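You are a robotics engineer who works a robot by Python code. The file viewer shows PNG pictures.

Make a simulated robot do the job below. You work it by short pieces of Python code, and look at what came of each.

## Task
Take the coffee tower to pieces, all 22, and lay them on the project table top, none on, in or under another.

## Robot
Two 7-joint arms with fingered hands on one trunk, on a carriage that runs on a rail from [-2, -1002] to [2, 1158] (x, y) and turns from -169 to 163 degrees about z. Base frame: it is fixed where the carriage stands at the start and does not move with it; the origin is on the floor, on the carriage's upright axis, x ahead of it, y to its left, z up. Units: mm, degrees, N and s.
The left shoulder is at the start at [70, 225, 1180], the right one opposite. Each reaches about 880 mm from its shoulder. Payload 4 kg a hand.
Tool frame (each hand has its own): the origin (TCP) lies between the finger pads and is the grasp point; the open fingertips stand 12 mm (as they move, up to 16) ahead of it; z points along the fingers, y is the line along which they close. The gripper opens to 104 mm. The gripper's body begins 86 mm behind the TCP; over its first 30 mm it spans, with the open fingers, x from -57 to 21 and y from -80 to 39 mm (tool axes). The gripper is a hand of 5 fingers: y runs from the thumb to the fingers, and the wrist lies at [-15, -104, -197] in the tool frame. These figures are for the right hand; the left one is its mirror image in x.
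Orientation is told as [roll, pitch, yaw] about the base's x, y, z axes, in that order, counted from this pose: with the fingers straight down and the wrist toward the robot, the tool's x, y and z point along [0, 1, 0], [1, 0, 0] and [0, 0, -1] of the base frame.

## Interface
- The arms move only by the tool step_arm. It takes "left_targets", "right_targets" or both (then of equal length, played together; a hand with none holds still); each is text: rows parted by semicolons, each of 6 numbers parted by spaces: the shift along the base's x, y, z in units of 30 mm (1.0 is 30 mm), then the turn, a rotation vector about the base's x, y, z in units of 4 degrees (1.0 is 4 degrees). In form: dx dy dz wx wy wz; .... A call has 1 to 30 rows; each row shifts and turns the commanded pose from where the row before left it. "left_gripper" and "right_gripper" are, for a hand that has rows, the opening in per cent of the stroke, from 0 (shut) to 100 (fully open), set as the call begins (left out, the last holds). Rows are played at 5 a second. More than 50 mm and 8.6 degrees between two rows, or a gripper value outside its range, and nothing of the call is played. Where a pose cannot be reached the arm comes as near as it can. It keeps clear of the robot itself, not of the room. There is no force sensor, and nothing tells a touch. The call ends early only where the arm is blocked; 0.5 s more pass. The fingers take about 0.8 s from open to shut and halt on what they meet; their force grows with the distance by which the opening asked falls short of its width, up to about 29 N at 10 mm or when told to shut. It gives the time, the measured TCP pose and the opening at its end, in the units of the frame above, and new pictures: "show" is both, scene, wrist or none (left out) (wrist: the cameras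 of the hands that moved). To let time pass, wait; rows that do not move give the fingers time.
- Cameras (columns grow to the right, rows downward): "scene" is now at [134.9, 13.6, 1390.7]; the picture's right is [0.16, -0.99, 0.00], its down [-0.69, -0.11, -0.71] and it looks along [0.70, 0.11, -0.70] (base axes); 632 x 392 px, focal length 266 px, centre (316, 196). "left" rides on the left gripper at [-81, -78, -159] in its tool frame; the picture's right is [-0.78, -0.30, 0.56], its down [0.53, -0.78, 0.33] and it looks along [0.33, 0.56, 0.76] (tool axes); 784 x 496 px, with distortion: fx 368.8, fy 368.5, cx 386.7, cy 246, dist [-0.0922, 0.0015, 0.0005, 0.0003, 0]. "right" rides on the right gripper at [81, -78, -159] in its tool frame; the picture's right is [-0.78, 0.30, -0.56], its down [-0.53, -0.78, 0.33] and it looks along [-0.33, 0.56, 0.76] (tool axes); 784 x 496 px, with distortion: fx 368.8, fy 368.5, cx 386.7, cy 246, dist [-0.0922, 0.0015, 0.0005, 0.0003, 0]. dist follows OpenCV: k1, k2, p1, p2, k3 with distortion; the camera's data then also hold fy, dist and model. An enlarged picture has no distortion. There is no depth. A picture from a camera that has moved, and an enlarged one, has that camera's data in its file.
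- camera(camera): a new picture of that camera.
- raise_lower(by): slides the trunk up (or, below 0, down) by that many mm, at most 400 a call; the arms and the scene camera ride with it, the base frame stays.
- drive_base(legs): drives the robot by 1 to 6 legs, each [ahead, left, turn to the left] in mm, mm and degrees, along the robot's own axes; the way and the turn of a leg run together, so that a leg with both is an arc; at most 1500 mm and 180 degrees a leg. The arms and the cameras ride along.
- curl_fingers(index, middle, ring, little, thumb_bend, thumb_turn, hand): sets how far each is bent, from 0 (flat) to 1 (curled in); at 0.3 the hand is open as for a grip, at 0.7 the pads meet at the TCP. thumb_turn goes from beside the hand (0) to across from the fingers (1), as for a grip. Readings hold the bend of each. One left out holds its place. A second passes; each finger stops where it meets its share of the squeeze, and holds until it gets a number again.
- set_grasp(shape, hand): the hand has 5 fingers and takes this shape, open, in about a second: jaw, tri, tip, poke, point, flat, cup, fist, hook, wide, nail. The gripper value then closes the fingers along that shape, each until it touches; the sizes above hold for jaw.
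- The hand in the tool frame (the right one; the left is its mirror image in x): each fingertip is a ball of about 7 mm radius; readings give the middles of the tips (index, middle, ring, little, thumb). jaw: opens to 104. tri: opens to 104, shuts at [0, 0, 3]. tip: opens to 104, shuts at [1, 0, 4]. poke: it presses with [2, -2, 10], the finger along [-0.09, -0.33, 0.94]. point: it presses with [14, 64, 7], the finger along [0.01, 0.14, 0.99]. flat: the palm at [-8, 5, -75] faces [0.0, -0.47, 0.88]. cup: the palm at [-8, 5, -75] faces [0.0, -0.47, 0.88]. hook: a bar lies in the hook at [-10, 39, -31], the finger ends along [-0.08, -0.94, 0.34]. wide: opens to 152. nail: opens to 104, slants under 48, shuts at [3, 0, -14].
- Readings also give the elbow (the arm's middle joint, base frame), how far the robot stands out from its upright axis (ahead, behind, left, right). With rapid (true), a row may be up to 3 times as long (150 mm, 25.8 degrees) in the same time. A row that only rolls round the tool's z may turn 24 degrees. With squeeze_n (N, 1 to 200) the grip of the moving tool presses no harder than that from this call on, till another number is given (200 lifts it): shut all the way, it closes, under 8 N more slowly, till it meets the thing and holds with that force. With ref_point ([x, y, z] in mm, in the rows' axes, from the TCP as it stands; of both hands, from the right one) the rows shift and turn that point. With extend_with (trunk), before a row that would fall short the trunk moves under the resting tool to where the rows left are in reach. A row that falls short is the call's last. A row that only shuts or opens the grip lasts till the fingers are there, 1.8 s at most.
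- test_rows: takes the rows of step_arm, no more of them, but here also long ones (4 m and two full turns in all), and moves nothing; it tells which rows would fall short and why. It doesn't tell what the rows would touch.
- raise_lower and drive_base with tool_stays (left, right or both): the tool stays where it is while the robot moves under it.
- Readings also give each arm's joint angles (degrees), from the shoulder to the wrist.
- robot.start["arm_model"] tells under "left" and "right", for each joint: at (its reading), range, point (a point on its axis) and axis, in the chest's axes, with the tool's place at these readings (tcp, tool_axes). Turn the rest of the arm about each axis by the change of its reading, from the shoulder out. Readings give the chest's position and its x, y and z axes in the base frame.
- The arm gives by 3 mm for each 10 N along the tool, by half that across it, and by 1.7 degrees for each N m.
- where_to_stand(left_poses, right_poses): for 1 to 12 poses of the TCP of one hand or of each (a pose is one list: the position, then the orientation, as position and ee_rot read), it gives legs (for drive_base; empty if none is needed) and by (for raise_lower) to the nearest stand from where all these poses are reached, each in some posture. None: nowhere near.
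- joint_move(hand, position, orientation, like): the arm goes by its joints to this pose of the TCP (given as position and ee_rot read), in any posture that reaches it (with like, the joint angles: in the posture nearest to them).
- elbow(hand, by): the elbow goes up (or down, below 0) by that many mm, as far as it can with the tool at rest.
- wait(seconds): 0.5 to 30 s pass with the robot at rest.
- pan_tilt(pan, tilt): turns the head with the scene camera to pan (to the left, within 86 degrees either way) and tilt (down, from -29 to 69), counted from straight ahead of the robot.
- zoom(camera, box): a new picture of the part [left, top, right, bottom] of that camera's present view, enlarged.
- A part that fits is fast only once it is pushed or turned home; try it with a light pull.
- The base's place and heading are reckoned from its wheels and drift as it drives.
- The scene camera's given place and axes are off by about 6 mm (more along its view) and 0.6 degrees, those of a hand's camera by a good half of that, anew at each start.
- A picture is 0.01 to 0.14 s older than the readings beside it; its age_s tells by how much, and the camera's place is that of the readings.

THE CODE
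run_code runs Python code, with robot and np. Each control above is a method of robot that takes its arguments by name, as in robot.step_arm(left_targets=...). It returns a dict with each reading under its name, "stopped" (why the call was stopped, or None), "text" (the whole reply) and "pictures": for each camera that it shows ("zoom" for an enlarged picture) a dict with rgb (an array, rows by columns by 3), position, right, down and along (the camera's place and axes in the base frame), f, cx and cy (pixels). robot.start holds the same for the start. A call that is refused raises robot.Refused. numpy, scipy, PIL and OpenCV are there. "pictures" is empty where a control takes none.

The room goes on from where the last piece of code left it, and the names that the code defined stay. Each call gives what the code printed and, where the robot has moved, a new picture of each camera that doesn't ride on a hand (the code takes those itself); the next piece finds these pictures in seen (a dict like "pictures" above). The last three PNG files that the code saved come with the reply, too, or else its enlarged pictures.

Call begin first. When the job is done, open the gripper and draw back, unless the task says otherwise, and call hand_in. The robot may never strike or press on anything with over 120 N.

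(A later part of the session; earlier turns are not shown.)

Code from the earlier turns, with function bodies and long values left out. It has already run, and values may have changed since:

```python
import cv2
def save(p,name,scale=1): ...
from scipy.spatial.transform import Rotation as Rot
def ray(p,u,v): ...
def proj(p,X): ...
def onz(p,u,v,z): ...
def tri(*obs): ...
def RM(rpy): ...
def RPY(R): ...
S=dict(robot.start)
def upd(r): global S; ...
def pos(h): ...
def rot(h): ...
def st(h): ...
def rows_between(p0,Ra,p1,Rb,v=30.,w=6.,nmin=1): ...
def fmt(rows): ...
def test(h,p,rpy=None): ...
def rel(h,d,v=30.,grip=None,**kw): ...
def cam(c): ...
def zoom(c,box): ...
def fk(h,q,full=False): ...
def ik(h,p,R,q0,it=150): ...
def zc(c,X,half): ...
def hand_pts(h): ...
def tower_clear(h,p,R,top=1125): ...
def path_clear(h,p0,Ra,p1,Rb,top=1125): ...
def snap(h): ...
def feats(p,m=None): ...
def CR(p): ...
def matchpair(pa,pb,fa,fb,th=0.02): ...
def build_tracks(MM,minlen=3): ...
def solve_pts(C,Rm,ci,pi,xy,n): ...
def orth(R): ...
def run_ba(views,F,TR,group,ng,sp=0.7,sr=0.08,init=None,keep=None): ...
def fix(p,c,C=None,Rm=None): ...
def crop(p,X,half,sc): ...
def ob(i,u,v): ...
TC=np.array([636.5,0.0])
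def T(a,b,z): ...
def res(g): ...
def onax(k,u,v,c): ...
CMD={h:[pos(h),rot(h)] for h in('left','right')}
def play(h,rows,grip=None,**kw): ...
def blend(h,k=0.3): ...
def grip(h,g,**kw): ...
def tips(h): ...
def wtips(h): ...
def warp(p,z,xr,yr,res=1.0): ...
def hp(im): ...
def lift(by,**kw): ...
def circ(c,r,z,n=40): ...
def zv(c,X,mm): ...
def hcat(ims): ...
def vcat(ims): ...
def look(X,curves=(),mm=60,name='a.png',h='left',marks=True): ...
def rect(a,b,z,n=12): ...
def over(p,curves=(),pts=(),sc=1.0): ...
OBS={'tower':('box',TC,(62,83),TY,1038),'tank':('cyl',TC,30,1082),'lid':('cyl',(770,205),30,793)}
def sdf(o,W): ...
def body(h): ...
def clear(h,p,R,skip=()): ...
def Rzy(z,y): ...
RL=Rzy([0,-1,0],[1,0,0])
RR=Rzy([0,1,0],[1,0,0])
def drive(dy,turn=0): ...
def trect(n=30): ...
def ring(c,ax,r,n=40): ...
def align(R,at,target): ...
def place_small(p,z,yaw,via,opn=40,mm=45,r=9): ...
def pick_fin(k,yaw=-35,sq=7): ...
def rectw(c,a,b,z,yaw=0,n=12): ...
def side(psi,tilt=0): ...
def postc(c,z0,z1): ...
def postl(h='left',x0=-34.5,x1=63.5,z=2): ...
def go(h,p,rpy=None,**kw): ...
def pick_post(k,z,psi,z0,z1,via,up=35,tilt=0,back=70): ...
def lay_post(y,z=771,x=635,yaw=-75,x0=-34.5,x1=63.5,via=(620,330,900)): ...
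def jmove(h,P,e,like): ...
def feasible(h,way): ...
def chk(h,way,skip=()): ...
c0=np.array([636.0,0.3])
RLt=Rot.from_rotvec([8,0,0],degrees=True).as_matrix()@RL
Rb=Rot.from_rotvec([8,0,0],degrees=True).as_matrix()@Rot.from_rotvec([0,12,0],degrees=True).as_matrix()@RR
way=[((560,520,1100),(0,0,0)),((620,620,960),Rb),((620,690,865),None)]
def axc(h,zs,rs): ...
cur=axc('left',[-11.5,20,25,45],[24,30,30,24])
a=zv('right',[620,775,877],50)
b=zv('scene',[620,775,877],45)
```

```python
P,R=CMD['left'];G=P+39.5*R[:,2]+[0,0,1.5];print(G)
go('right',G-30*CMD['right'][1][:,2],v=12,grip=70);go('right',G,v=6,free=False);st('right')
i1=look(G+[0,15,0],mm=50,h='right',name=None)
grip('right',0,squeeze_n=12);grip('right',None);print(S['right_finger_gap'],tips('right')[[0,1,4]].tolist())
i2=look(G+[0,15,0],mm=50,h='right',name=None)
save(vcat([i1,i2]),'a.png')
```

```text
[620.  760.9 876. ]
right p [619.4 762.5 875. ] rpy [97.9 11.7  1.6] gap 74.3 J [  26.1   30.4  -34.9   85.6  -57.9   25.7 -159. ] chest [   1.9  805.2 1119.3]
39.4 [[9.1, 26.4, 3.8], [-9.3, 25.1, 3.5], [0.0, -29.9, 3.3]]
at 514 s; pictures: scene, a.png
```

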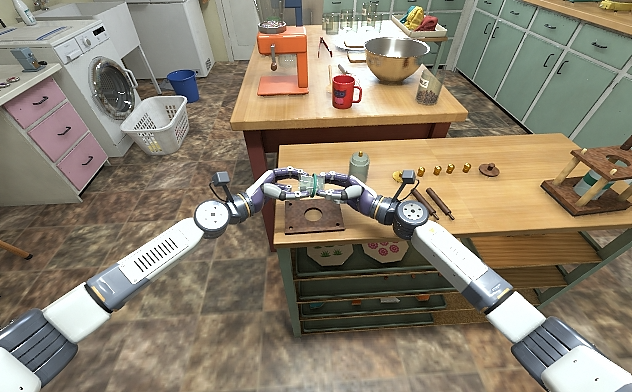

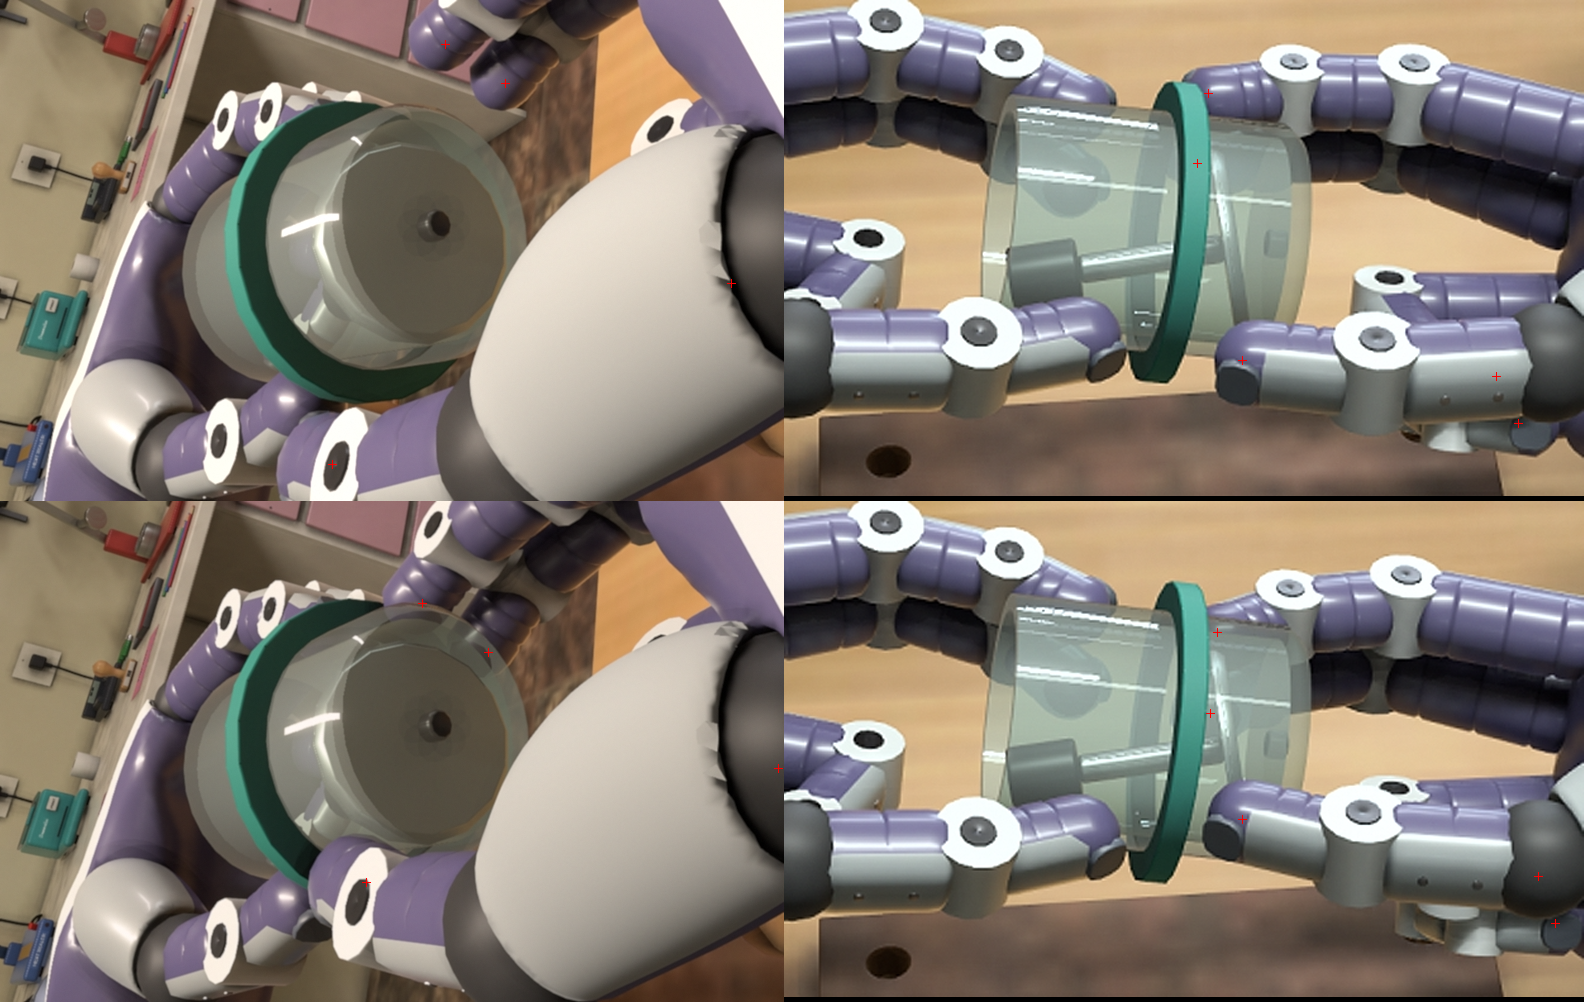

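```python
grip('left',70);P,R=CMD['left'];go('left',P-75*R[:,2],v=10)
print(S['right_finger_gap'],tips('right')[[0,1,4]].tolist())
FB=np.array([(-25,-6,-62,8),(-37,-6,-68,8),(-31,28,-40,10),(-45,22,-52,10),(-30,5,-40,9),(-43,3,-50,9),(-9,27,4,8),(-12,48,-35,10),(0,-30,3,9)],float)
def lowest(R):
    B=np.vstack([body('right'),FB]);return np.min((B[:,:3]@R.T)[:,2]-B[:,3])
def rimlow(R): return min(ring(R[:,2]*51,R[:,2],24)[:,2].min(),ring(R[:,2]*19.5,R[:,2],30)[:,2].min())
def Rpour(th,roll=6): return Rot.from_rotvec([-th,0,0],degrees=True).as_matrix()@Rot.from_rotvec([0,roll,0],degrees=True).as_matrix()@RR
for th in(-5,0,5,10,15,20,25,30,35,40,50): print(th,'%.1f %.1f'%(lowest(Rpour(th)),rimlow(Rpour(th))))
chk('right',[((620,610,860),Rpour(0)),((620,610,815),Rpour(12)),((620,610,815),Rpour(25)),((620,610,822),Rpour(40))])
cur=axc('right',[-5.5,14.5,19.5,51],[24,30,30,24])
a=zv('left',[620,790,877],50);b=zv('scene',[620,785,877],45)
save(hcat([over(a,cur),over(b,cur,sc=496/392)]),'a.png')
```

```text
39.4 [[9.1, 26.4, 3.8], [-9.3, 25.1, 3.5], [0.0, -29.9, 3.3]]
-5 -73.2 -28.2
0 -58.9 -30.0
5 -52.3 -31.6
10 -47.3 -32.9
15 -42.0 -36.4
20 -36.4 -40.0
25 -30.7 -43.3
30 -24.7 -46.3
35 -19.9 -48.9
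40 -19.6 -51.1
50 -18.6 -54.5
[620. 610. 860.] [90.  6.  0.] clear 32 posts ik 0.0 margin 9 [  18.4   20.1    6.5   78.2  -81.9   62.9 -162.9]
[620. 610. 815.] [77.9  5.9 -1.3] clear 10 posts ik 0.0 margin 6 [  18.    25.8   -1.6   78.   -85.    57.5 -166. ]
[620. 610. 815.] [64.9  5.4 -2.5] clear 10 posts ik 0.0 margin 15 [  21.7   39.4  -18.6   84.8  -87.1   46.2 -157.3]
[620. 610. 822.] [49.8  4.6 -3.9] clear 29 posts ik 0.0 margin 33 [  42.7   56.4  -53.9   92.2  -93.1   32.2 -138.8]
at 517 s; pictures: scene, a.png
```

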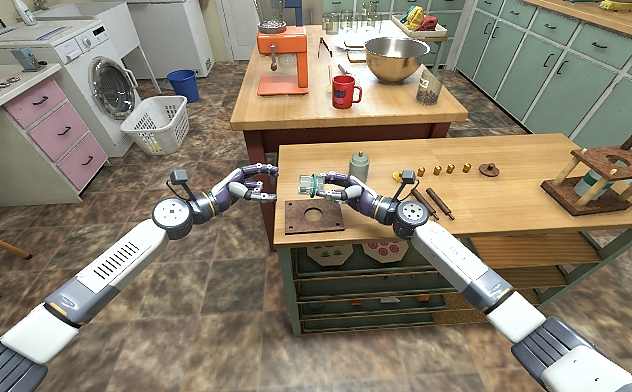

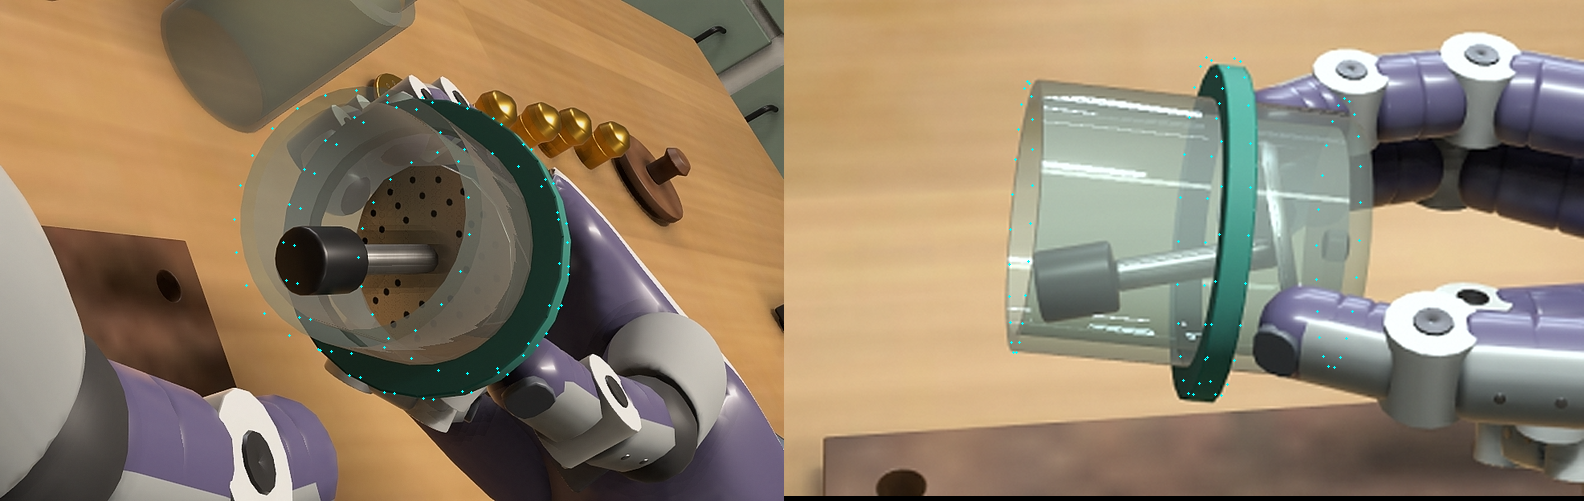

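```python
PP=(615,625)
go('left',[600,850,900],v=15)
way=[((*PP,865),Rpour(-4,10)),((*PP,830),Rpour(5,10)),((*PP,816),Rpour(10,10)),((*PP,810),Rpour(15,10))]
chk('right',way)
go('right',*way[0],v=15,w=2,free=False)
for w_ in way[1:]: go('right',*w_,v=5,w=1.5,free=False)
upd(robot.pan_tilt(pan=-20,tilt=48))
ims=[]
def two(X,mm=50): return hcat([zv('left',X,mm)['rgb'],cv2.resize(zv('scene',X,mm)['rgb'],None,fx=1.265,fy=1.265)])
ims.append(two([615,660,785]))
for th,z in((20,810.5),(25,814)):
    go('right',(*PP,z),Rpour(th,10),v=3,w=1,free=False);upd(robot.wait(seconds=0.5))
ims.append(two([615,660,785]));st('right')
save(vcat(ims),'a.png')
```

```text
[615. 625. 865.] [94.1 10.   0.7] clear 38 p1 ik 0.0 margin 15 [  17.    19.7    4.8   80.6  -81.1   60.8 -156.9]
[615. 625. 830.] [84.9 10.  -0.9] clear 18 table ik 0.0 margin 13 [  16.8   23.8   -0.6   80.1  -83.8   57.5 -159.4]
[615. 625. 816.] [79.8  9.8 -1.8] clear 12 table ik 0.0 margin 13 [  17.    27.2   -5.    80.7  -84.8   54.3 -159.3]
[615. 625. 810.] [74.8  9.7 -2.6] clear 12 table ik 0.0 margin 15 [  17.9   31.7  -10.8   82.6  -85.7   50.2 -157.2]
right p [615.3 626.  813.6] rpy [64.5  9.1 -4.3] gap 39.2 J [  31.5   50.9  -42.1   87.8  -77.4   31.6 -149.6] chest [   1.8  805.1 1118.6]
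at 530 s; pictures: scene, a.png
```

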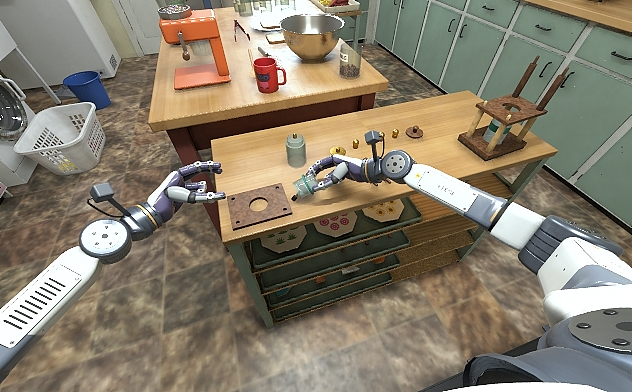

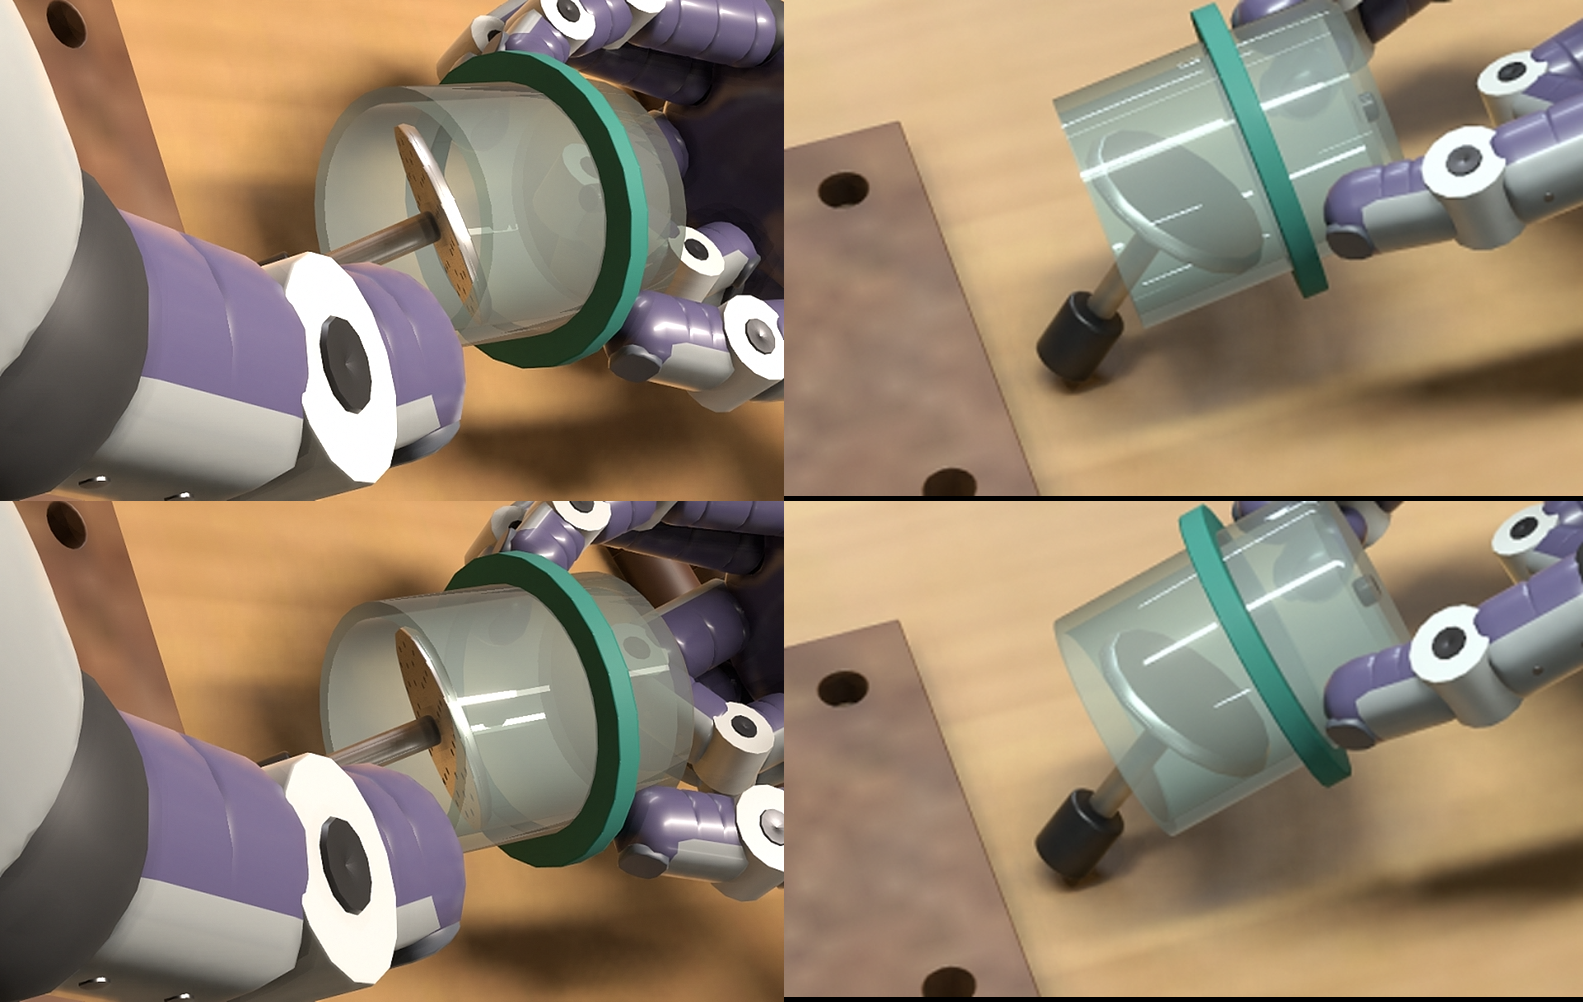

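```python
way=[((615,617,807),Rpour(25,10)),((615,603,806),None),((615,590,806),None)]
chk('right',way)
go('left',[590,860,915],v=10)
ims=[]
for w_ in way[:2]:
    go('right',*w_,v=1.5,w=1,free=False);st('right');ims.append(cv2.resize(zv('scene',[615,660,780],55)['rgb'],None,fx=1.2,fy=1.2))
save(hcat(ims),'a.png')
```

```text
[615. 617. 807.] [64.7  9.1 -4.3] clear 21 table ik 0.0 margin 22 [  23.6   44.1  -26.8   86.7  -86.1   40.6 -150.3]
[615. 603. 806.] [64.7  9.1 -4.3] clear 17 posts ik 0.0 margin 19 [  22.    42.9  -22.6   85.5  -86.    43.8 -152.7]
[615. 590. 806.] [64.7  9.1 -4.3] clear 10 posts ik 0.0 margin 17 [  21.    42.1  -19.2   84.4  -85.9   46.4 -154.6]
right p [615.1 619.4 806.3] rpy [64.7  9.2 -4.3] gap 38.7 J [  30.5   50.6  -41.1   86.6  -75.8   32.1 -152.3] chest [   1.9  805.1 1118.6]
right p [614.4 606.3 805.2] rpy [64.5  9.1 -4.3] gap 38.7 J [  29.7   51.1  -39.4   85.3  -73.4   33.6 -155.3] chest [   1.8  805.  1118.6]
at 536 s; pictures: scene, a.png
```

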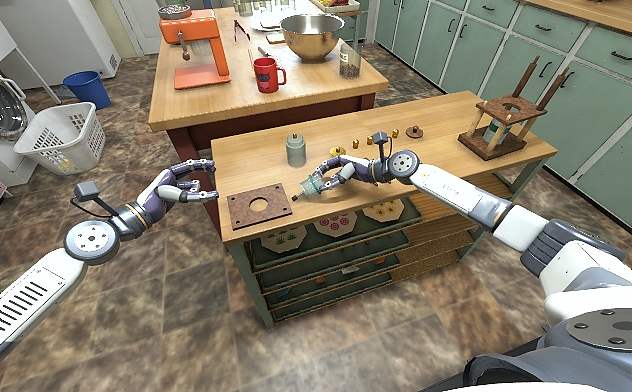

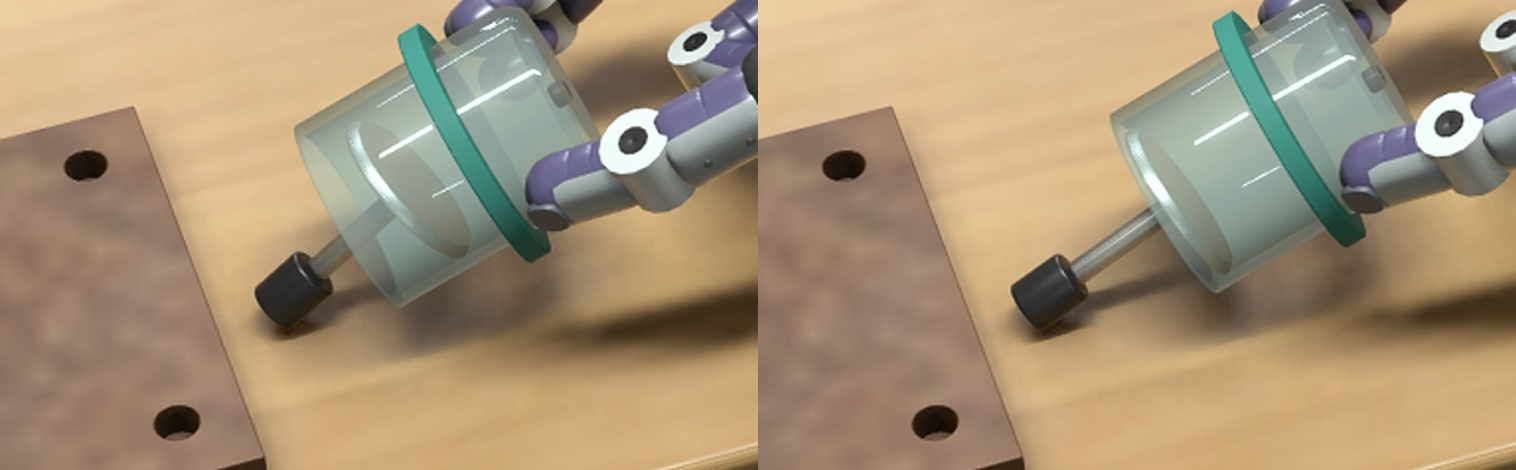

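```python
ims=[]
go('right',(615,594,805.5),v=1.0,free=False);upd(robot.wait(seconds=0.5));ims.append(cv2.resize(zv('scene',[615,660,780],55)['rgb'],None,fx=1.2,fy=1.2))
upd(robot.wait(seconds=2));ims.append(cv2.resize(zv('scene',[615,660,780],55)['rgb'],None,fx=1.2,fy=1.2))
save(hcat(ims),'a.png');st('right')
```

```text
right p [615.6 596.1 804.4] rpy [64.7  9.2 -4.2] gap 39.1 J [  28.9   51.4  -38.3   84.6  -71.9   34.5 -157.2] chest [   1.8  805.1 1118.6]
at 541 s; pictures: scene, a.png
```

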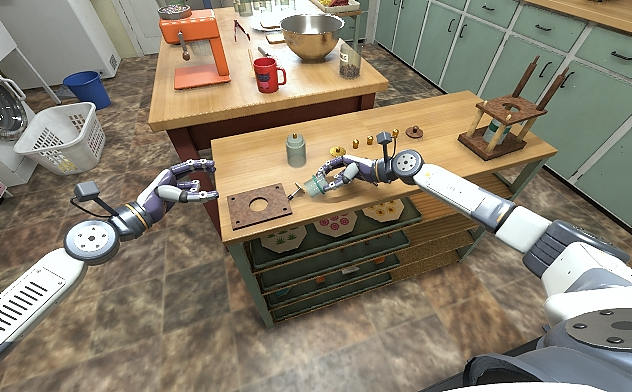

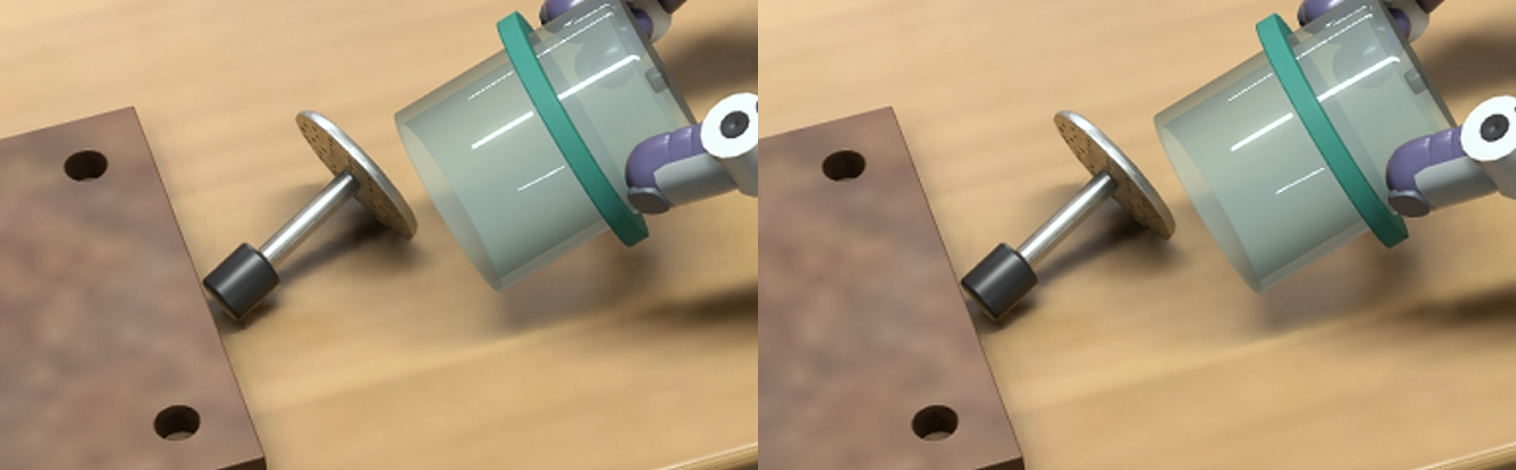

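```python
OBS['filter']=('box',(622,675),(25,28),0,801)
go('left',[560,960,960],v=20)
way=[((615,590,870),None),((660,660,930),Rpour(55,5)),((750,730,900),(0,0,12)),((772,738,825),None)]
chk('right',way)
go('right',*way[0],v=10,free=False)
for w_ in way[1:]: go('right',*w_,v=18,w=5,free=False)
st('right')
upd(robot.pan_tilt(pan=-5,tilt=42))
c=np.array([772,738.]);cur=[circ(c,24,825-51),circ(c,30,825-19.5)]
a=zv('left',[*c,800],50);b=zv('scene',[*c,800],50)
save(hcat([over(a,cur),over(b,cur,sc=496/392)]),'a.png')
```

```text
[615. 590. 870.] [64.7  9.1 -4.3] clear 11 posts ik 0.0 margin 28 [  26.    49.   -22.9   90.9  -85.3   46.  -144.4]
[660. 660. 930.] [34.9  2.9 -4.1] clear 72 posts ik 0.0 margin 50 [  76.6   50.7  -76.1   93.9 -106.8   47.7 -116.7]
[750. 730. 900.] [ 0.  0. 12.] clear 73 tank ik 0.0 margin 32 [  93.1   20.4 -100.1   62.6 -106.2   52.8 -139.9]
[772. 738. 825.] [ 0.  0. 12.] clear 31 tank ik 0.0 margin 28 [  85.7   14.  -101.5   50.  -106.4   45.4 -144. ]
right p [769.7 739.3 824.1] rpy [-0.1  0.  11.8] gap 38.6 J [  73.7   13.7  -73.3   50.8 -127.9   56.2 -149.9] chest [   1.3  805.2 1118.3]
at 552 s; pictures: scene, a.png
```

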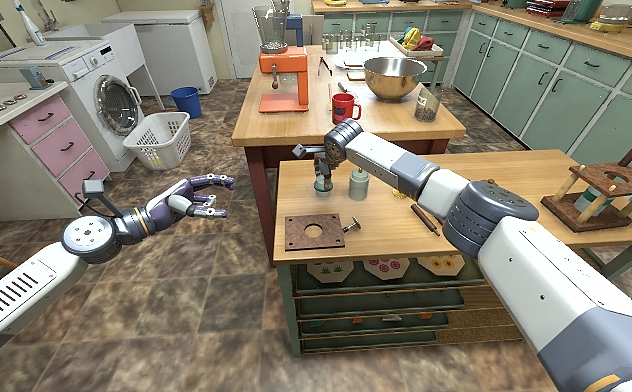

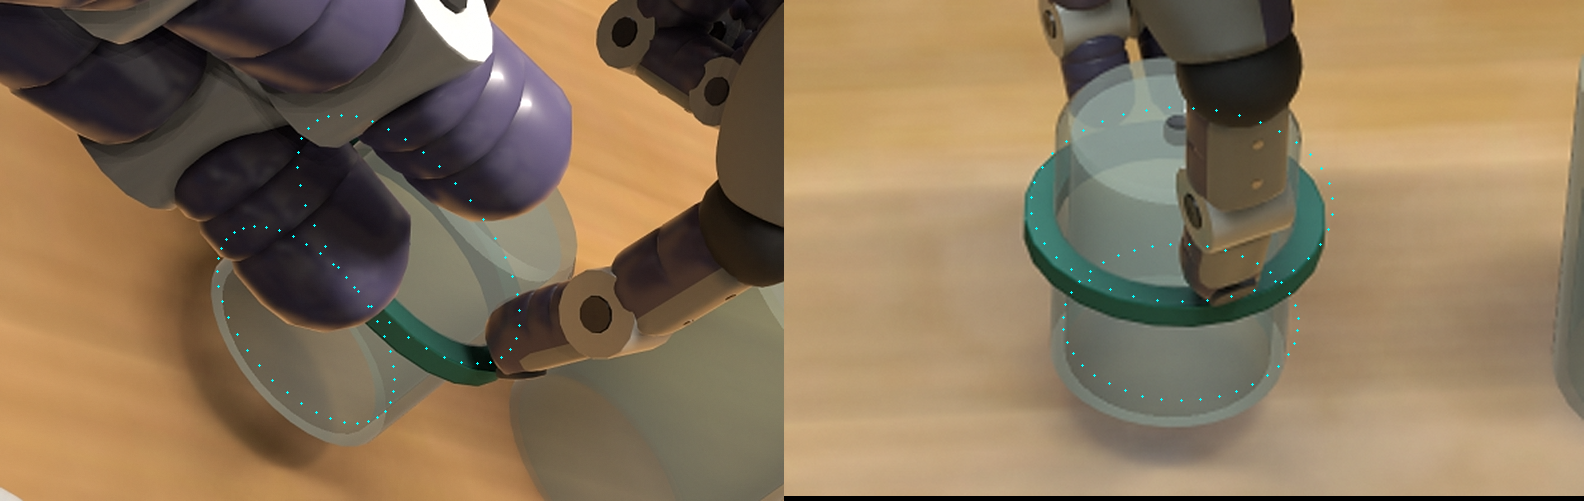

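```python
go('right',[772,738,811],v=2,free=False);st('right')
grip('right',52);grip('right',75)
go('right',[772,738,880],v=10)
OBS['cup']=('cyl',(770,739),30,817)
go('right',[700,690,930],[0,0,0]);
a=zv('right',[770,739,790],50);b=zv('scene',[720,700,780],110)
save(hcat([a['rgb'],cv2.resize(b['rgb'],None,fx=1.265,fy=1.265)]),'a.png')
```

```text
right p [771.9 740.6 811.5] rpy [ 0.  -0.3 11.7] gap 38.5 J [  72.9   12.9  -73.7   48.9 -128.    54.5 -150.3] chest [   0.8  805.8 1119.2]
at 559 s; pictures: scene, a.png
```

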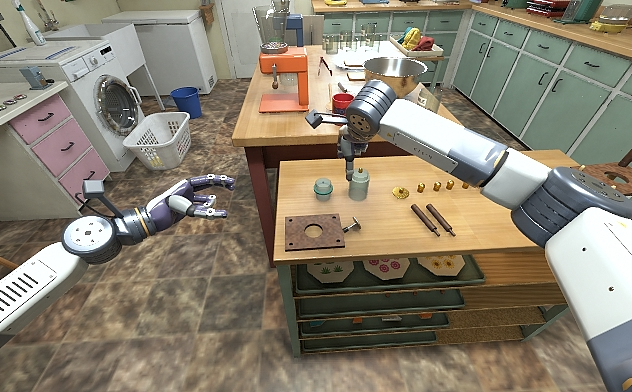

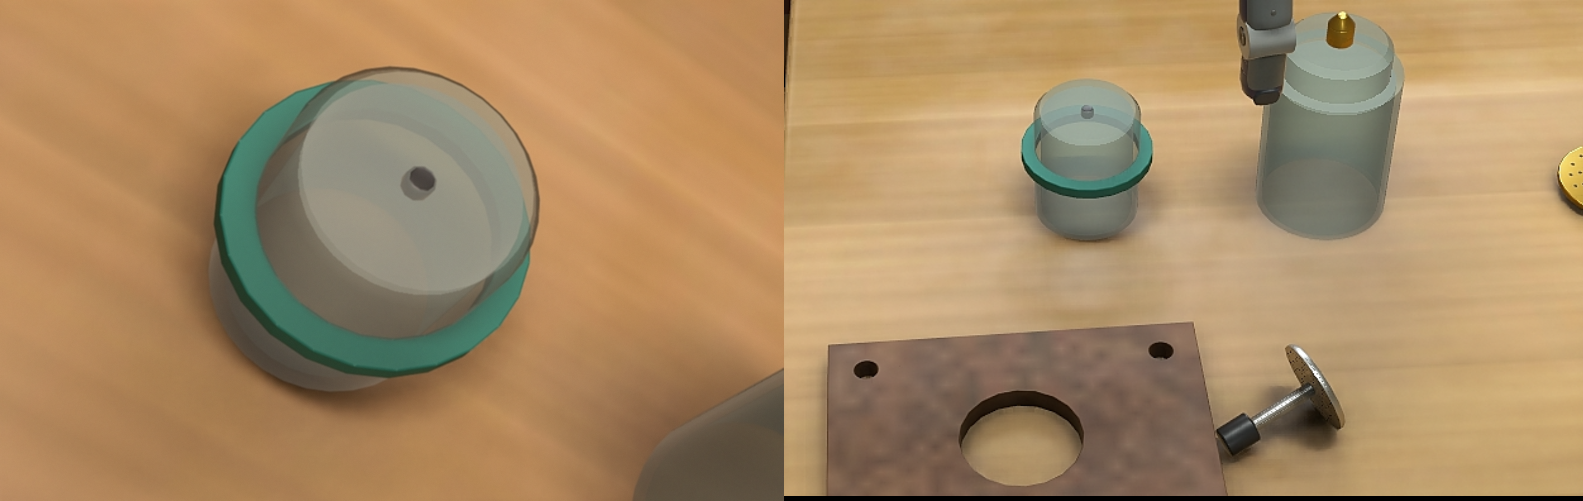

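```python
upd(robot.set_grasp(shape='tip',hand='right'))
uh=np.array([0.27,-0.963,0]);yt=np.array([0.963,0.27,0])
def Rbeta(b): b=np.radians(b);return Rzy(np.sin(b)*uh+[0,0,-np.cos(b)],yt)
F0=np.array([622,678,772.])
way=[(F0+[0,30,130],Rbeta(15)),(F0-60*Rbeta(35)[:,2],Rbeta(35)),(F0,None),(F0+[0,-20,70],None),(F0+[0,-25,70],Rbeta(-10)),(F0+[0,-25,70],Rbeta(-55)),(F0+[0,-25,15],None)]
chk('right',way,skip=('filter',))
go('left',[500,1100,1000],v=25)
go('right',*way[0],grip=28);go('right',*way[1],v=15);st('right')
a=zv('right',F0,40);b=zv('scene',F0,40)
save(hcat([over(a,[],wtips('right')),over(b,sc=1.265)]),'a.png')
```

```text
[622. 708. 902.] [-15.    0.   15.7] clear 103 tank ik 0.0 margin 40 [  99.9   31.  -107.   100.  -124.1   68.4 -119.6]
[612.7 711.1 821.1] [-35.    0.   15.7] clear 89 p1 ik 0.0 margin 26 [  96.2   16.7 -120.6   96.  -136.1   78.1 -110.8]
[622. 678. 772.] [-35.    0.   15.7] clear 39 p1 ik 0.0 margin 21 [  90.    20.3 -121.6   93.2 -143.3   74.4 -110.9]
[622. 658. 842.] [-35.    0.   15.7] clear 39 p1 ik 0.0 margin 26 [  97.7   26.  -119.   100.1 -138.    76.5 -116.1]
[622. 653. 842.] [10.   0.  15.7] clear 80 tank ik 0.0 margin 40 [  84.    48.7  -96.6   97.3 -114.6   45.2 -132.1]
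[622. 653. 842.] [55.   0.  15.7] clear 67 tank ik 0.0 margin 1 [  35.9   37.7  -28.3   78.7  -83.6   58.  -171.4]
[622. 653. 787.] [55.   0.  15.7] clear 12 table ik 5.0 margin 0 [  31.    30.6  -21.    72.2  -88.6   60.9 -172. ]
right hand would fall short: row 16 (row 16: joint 7 at its end (1 is at the shoulder); short by 40.0 mm and 0.0 degrees; another posture of the arm reaches the last pose; with extend_with the robot looks for a place from which the rows are in reach)
right fingertips at the last pose, as now bent (base frame): [[678.0, 671.0, 786.0], [630.0, 611.0, 807.0], [631.0, 594.0, 799.0], [633.0, 583.0, 793
Traceback (most recent call last):
  File "code73", line 7, in <module>
    chk('right',way,skip=('filter',))
    ~~~^^^^^^^^^^^^^^^^^^^^^^^^^^^^^^
  File "code60", line 11, in chk
    _chk(h,way,skip);feasible(h,way)
                     ~~~~~~~~^^^^^^^
  File "code60", line 8, in feasible
    if not t.startswith('every row'): print(t[:400]);raise RuntimeError('not in reach')
                                                     ^^^^^^^^^^^^^^^^^^^^^^^^^^^^^^^^^^
RuntimeError: not in reach
at 561 s; pictures: scene
```

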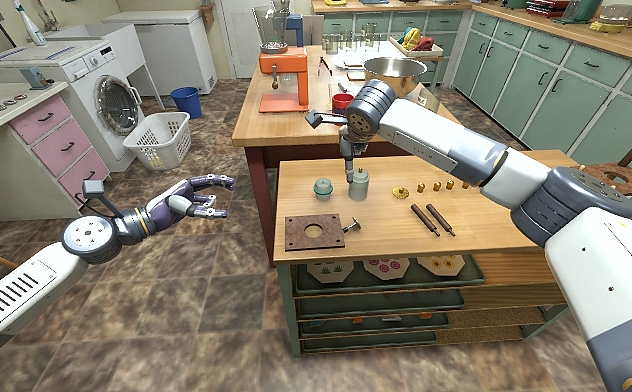

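```python
way=[(F0+[0,30,130],Rbeta(15)),(F0-60*Rbeta(35)[:,2],Rbeta(35)),(F0,None),(F0+[0,-20,70],None),(F0+[0,-35,70],(10,0,0)),(F0+[0,-45,70],(55,0,-15)),(F0+[0,-45,15],None)]
chk('right',way,skip=('filter',))
go('left',[500,1100,1000],v=25)
go('right',*way[0],grip=28);go('right',*way[1],v=15);st('right')
a=zv('right',F0,40);b=zv('scene',F0,40)
save(hcat([over(a,[],wtips('right')),over(b,sc=1.265)]),'a.png')
```

```text
[622. 708. 902.] [-15.    0.   15.7] clear 103 tank ik 0.0 margin 40 [  99.9   31.  -107.   100.  -124.1   68.4 -119.6]
[612.7 711.1 821.1] [-35.    0.   15.7] clear 89 p1 ik 0.0 margin 26 [  96.2   16.7 -120.6   96.  -136.1   78.1 -110.8]
[622. 678. 772.] [-35.    0.   15.7] clear 39 p1 ik 0.0 margin 21 [  90.    20.3 -121.6   93.2 -143.3   74.4 -110.9]
[622. 658. 842.] [-35.    0.   15.7] clear 39 p1 ik 0.0 margin 26 [  97.7   26.  -119.   100.1 -138.    76.5 -116.1]
[622. 643. 842.] [10.  0.  0.] clear 94 tank ik 0.0 margin 36 [  82.    48.7  -94.2  101.3 -127.6   54.9 -109.8]
[622. 633. 842.] [ 55.   0. -15.] clear 67 table ik 0.0 margin 35 [  36.1   55.9  -50.   102.  -129.4   25.7 -100.1]
[622. 633. 787.] [ 55.   0. -15.] clear 12 table ik 0.0 margin 36 [  27.5   49.9  -43.9   96.1 -127.7   22.9 -110.6]
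right p [611.  711.  820.7] rpy [-34.9   0.1  15.5] gap 29.8 J [  77.1   22.7  -95.6   96.4 -151.5   90.4 -127. ] chest [   1.6  805.4 1119.6]
at 568 s; pictures: scene, a.png
```

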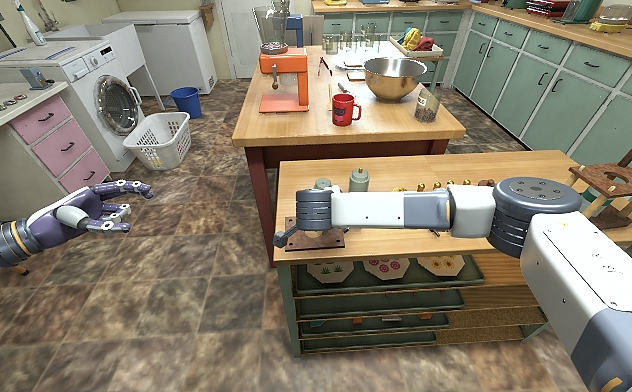

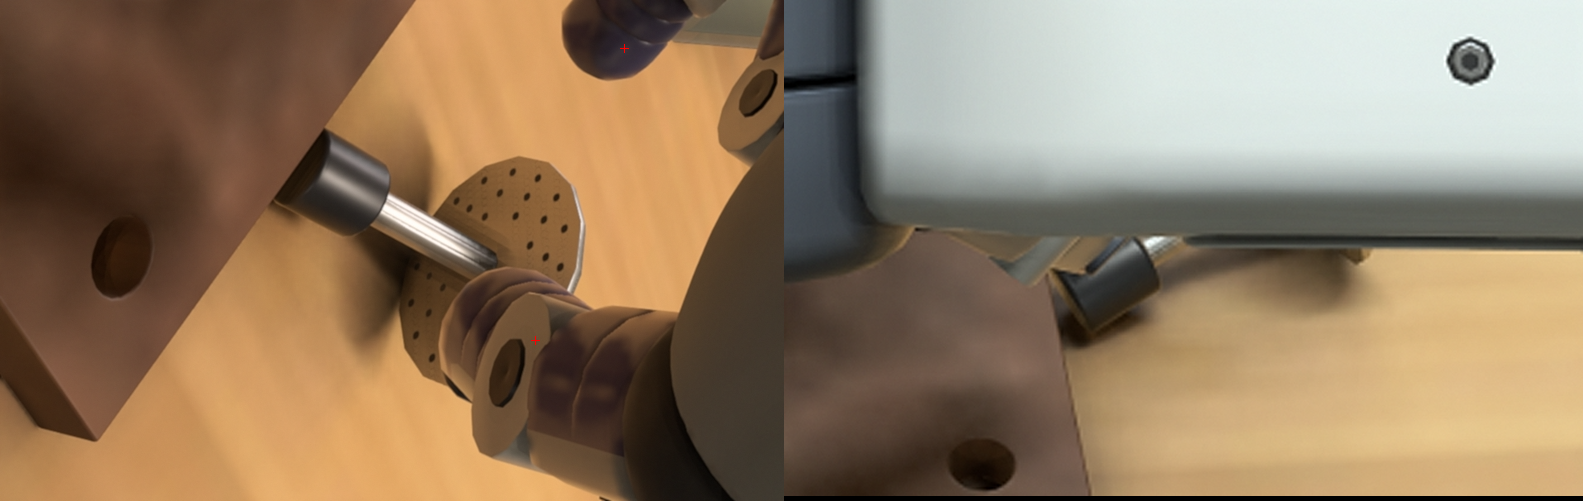

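```python
for du,dv in((0,0),(14,15)):
    k=onz(a,377+du,205+dv,770);d=onz(a,490+du,267+dv,778.4);print(k,d,np.linalg.norm(k-d))
print('scene knob/stem',onz(b,(1150-784)/1.265,256/1.265,770),'knob mid',onz(b,(1113-784)/1.265,287/1.265,768))
print(tri((a,377,205),(b,(1150-784)/1.265,256/1.265)))
```

```text
[622.8 685.9 770. ] [632.7 662.4 778.4] 26.838434826980354
[624.3 680.9 770. ] [634.5 656.5 778.4] 27.819670901661222
scene knob/stem [619.6 684.3 770. ] knob mid [615.3 690.8 768. ]
(array([623.4, 683.8, 767.5]), array([1.3, 1.3]))
at 568 s; pictures: none, as the robot has not moved
```

```python
uh=np.array([0.39,-0.92,0]);uh/=np.linalg.norm(uh);yt=np.array([-uh[1],uh[0],0])
Rg=Rbeta(35);G=np.array([625.5,676.5,772.4])-3.5*Rg[:,2]
chk('right',[(G-40*Rg[:,2],Rg),(G,None)],skip=('filter',))
go('right',G-40*Rg[:,2],Rg,v=10);go('right',G,v=4);st('right');print(wtips('right')[[0,4]])
look(G,mm=35,h='right')
```

```text
[615.8 699.5 808. ] [-35.   0.  23.] clear 76 p1 ik 0.0 margin 21 [  94.3   21.5 -120.4   99.  -142.6   73.1 -115.3]
[624.7 678.3 775.3] [-35.   0.  23.] clear 43 p1 ik 0.0 margin 17 [  90.    23.6 -120.7   96.1 -147.2   70.1 -115.7]
right p [624.1 680.3 774.6] rpy [-34.9   0.2  23.1] gap 29.8 J [  74.4   28.5  -99.5   95.8 -156.4   77.5 -130.3] chest [   1.6  805.4 1119.7]
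[[644.7 687.2 770.5]
 [605.2 670.5 772.5]]
at 571 s; pictures: scene, a.png
```

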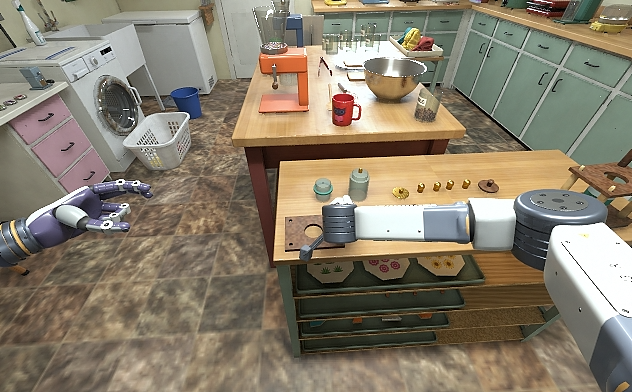

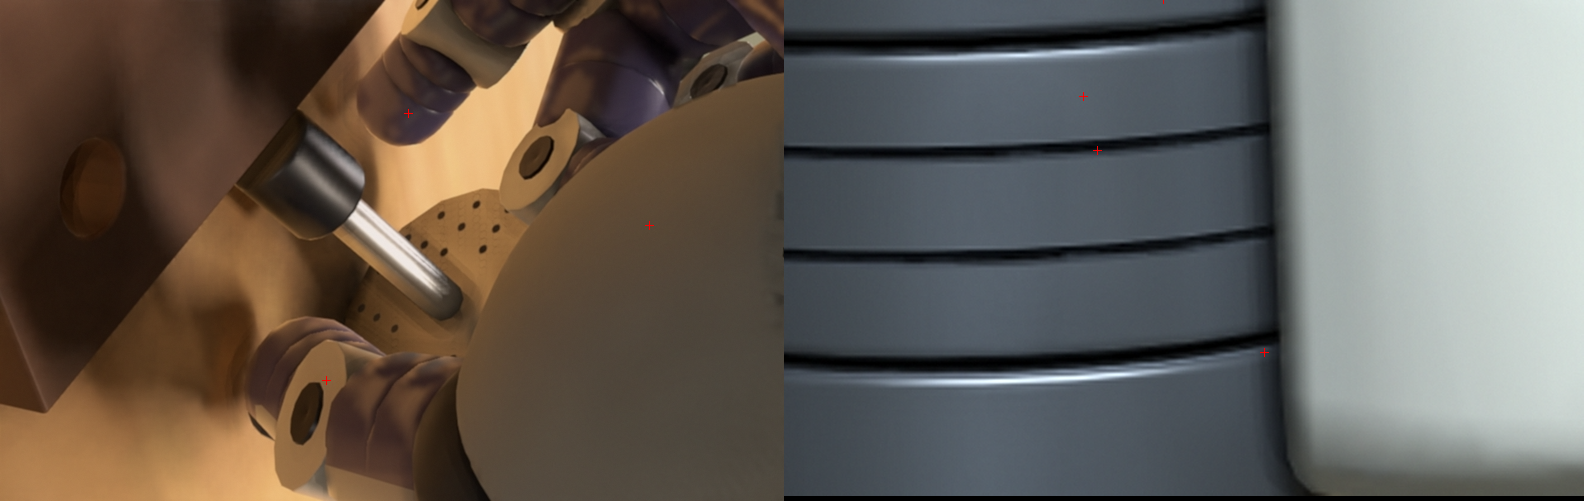

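```python
G=G+4.5*uh+[0,0,1.0]
go('right',G,v=2,free=False)
grip('right',14,squeeze_n=5);i1=over(zv('right',G,30),[],wtips('right'));print(S['right_finger_gap'],tips('right')[[0,4]].tolist())
grip('right',0,squeeze_n=5);grip('right',None);i2=over(zv('right',G,30),[],wtips('right'));print(S['right_finger_gap'],tips('right')[[0,4]].tolist())
save(hcat([i1,i2]),'a.png')
```

```text
14.4 [[0.6, 10.6, 2.3], [-0.5, -13.2, 3.7]]
0.0 [[0.3, 8.4, 5.1], [-0.6, -7.9, 3.7]]
at 575 s; pictures: scene, a.png
```

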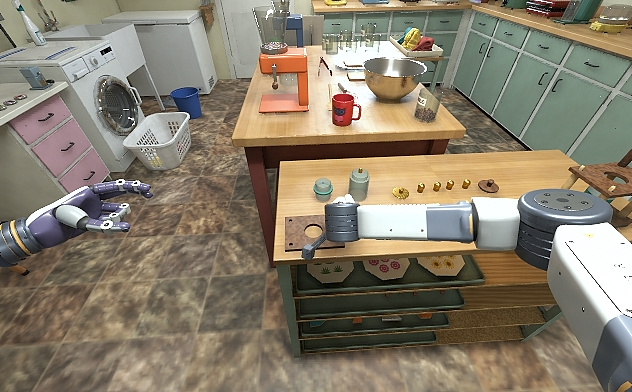

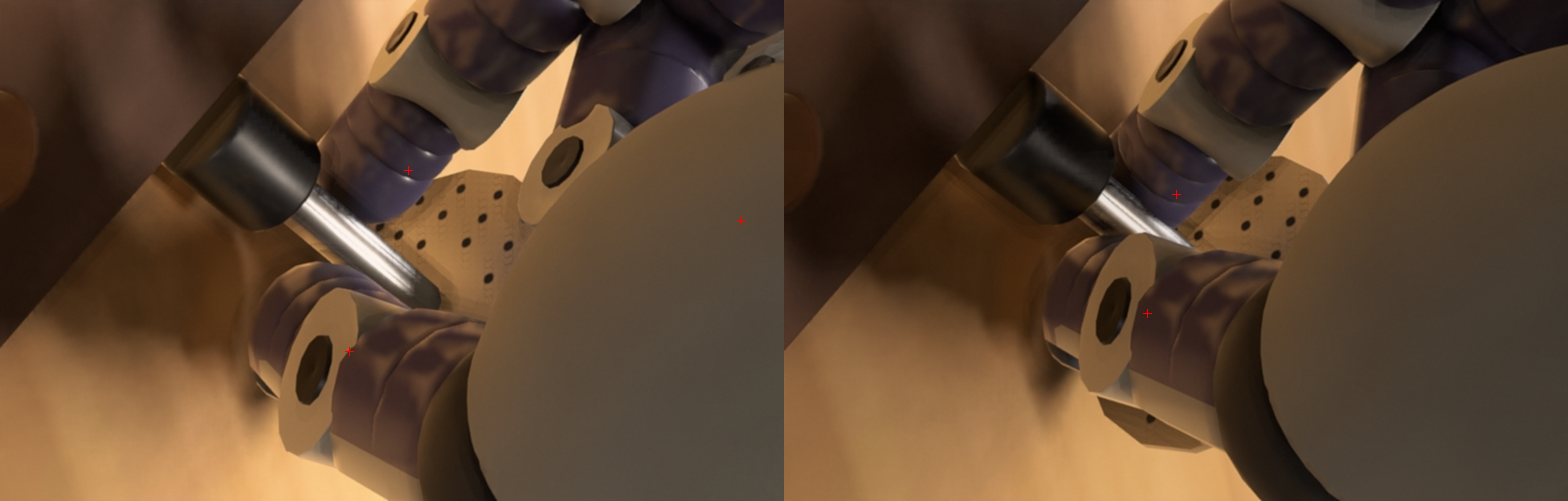

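```python
go('right',G+[2,-6,12],v=2.5,free=False);upd(robot.wait(seconds=0.7))
i1=over(zv('right',CMD['right'][0],40),[],wtips('right'));print(S['right_finger_gap'],tips('right')[[0,4]].tolist())
save(hcat([i1,zv('left',CMD['right'][0],50)['rgb']]),'a.png')
```

```text
0.0 [[0.3, 8.4, 5.1], [-0.6, -7.9, 3.7]]
at 578 s; pictures: scene, a.png
```

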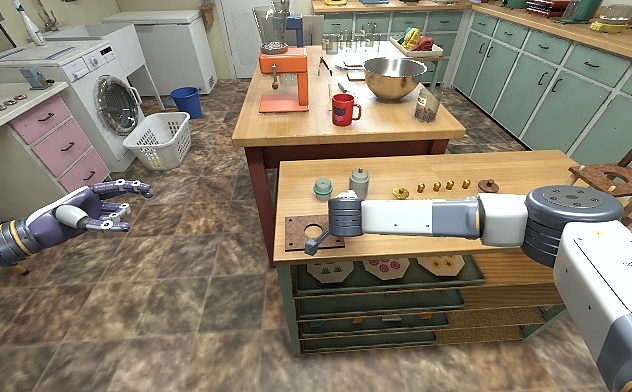

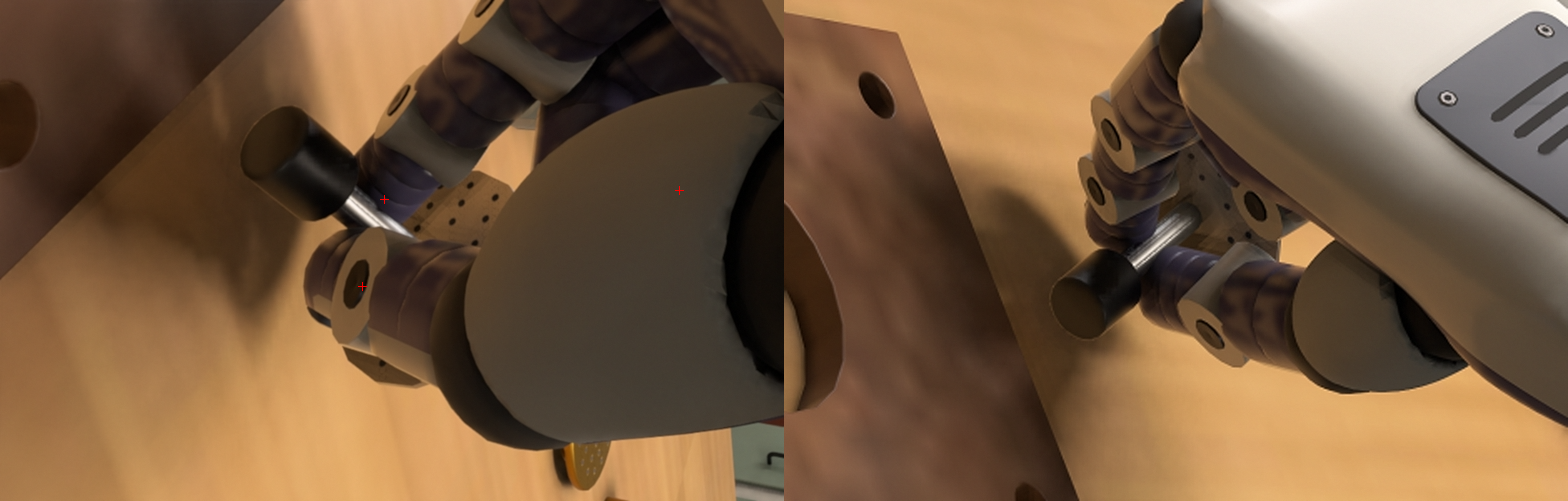

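```python
way=[((630,645,800),(-20,0,15)),((630,630,803),(10,0,0)),((630,630,803),(45,0,-15))]
chk('right',way,skip=('filter',))
for w_ in way: go('right',*w_,v=6,w=3,free=False)
st('right');print(S['right_finger_gap'],tips('right')[[0,4]].tolist())
X=np.array([630,632,795.]);a=zv('left',X,40);b=zv('scene',X,40)
save(hcat([a['rgb'],over(b,sc=1.265)]),'a.png')
```

```text
[630. 645. 800.] [-20.   0.  15.] clear 57 p1 ik 0.0 margin 25 [  88.6   35.4 -110.4   97.7 -139.1   64.1 -118.4]
[630. 630. 803.] [10.  0.  0.] clear 70 tank ik 0.0 margin 33 [  77.2   48.5  -93.8   97.6 -130.5   50.7 -111. ]
[630. 630. 803.] [ 45.   0. -15.] clear 39 table ik 0.0 margin 28 [  41.2   53.7  -56.9   99.1 -135.9   31.9  -98.9]
right p [629.8 632.2 803.6] rpy [ 45.    0.3 -15. ] gap 0.0 J [  50.5   56.1  -69.6   98.9 -138.3   28.   -90. ] chest [   1.5  805.2 1119.7]
0.0 [[2.1, 8.1, 4.4], [-0.6, -7.9, 3.7]]
at 585 s; pictures: scene, a.png
```

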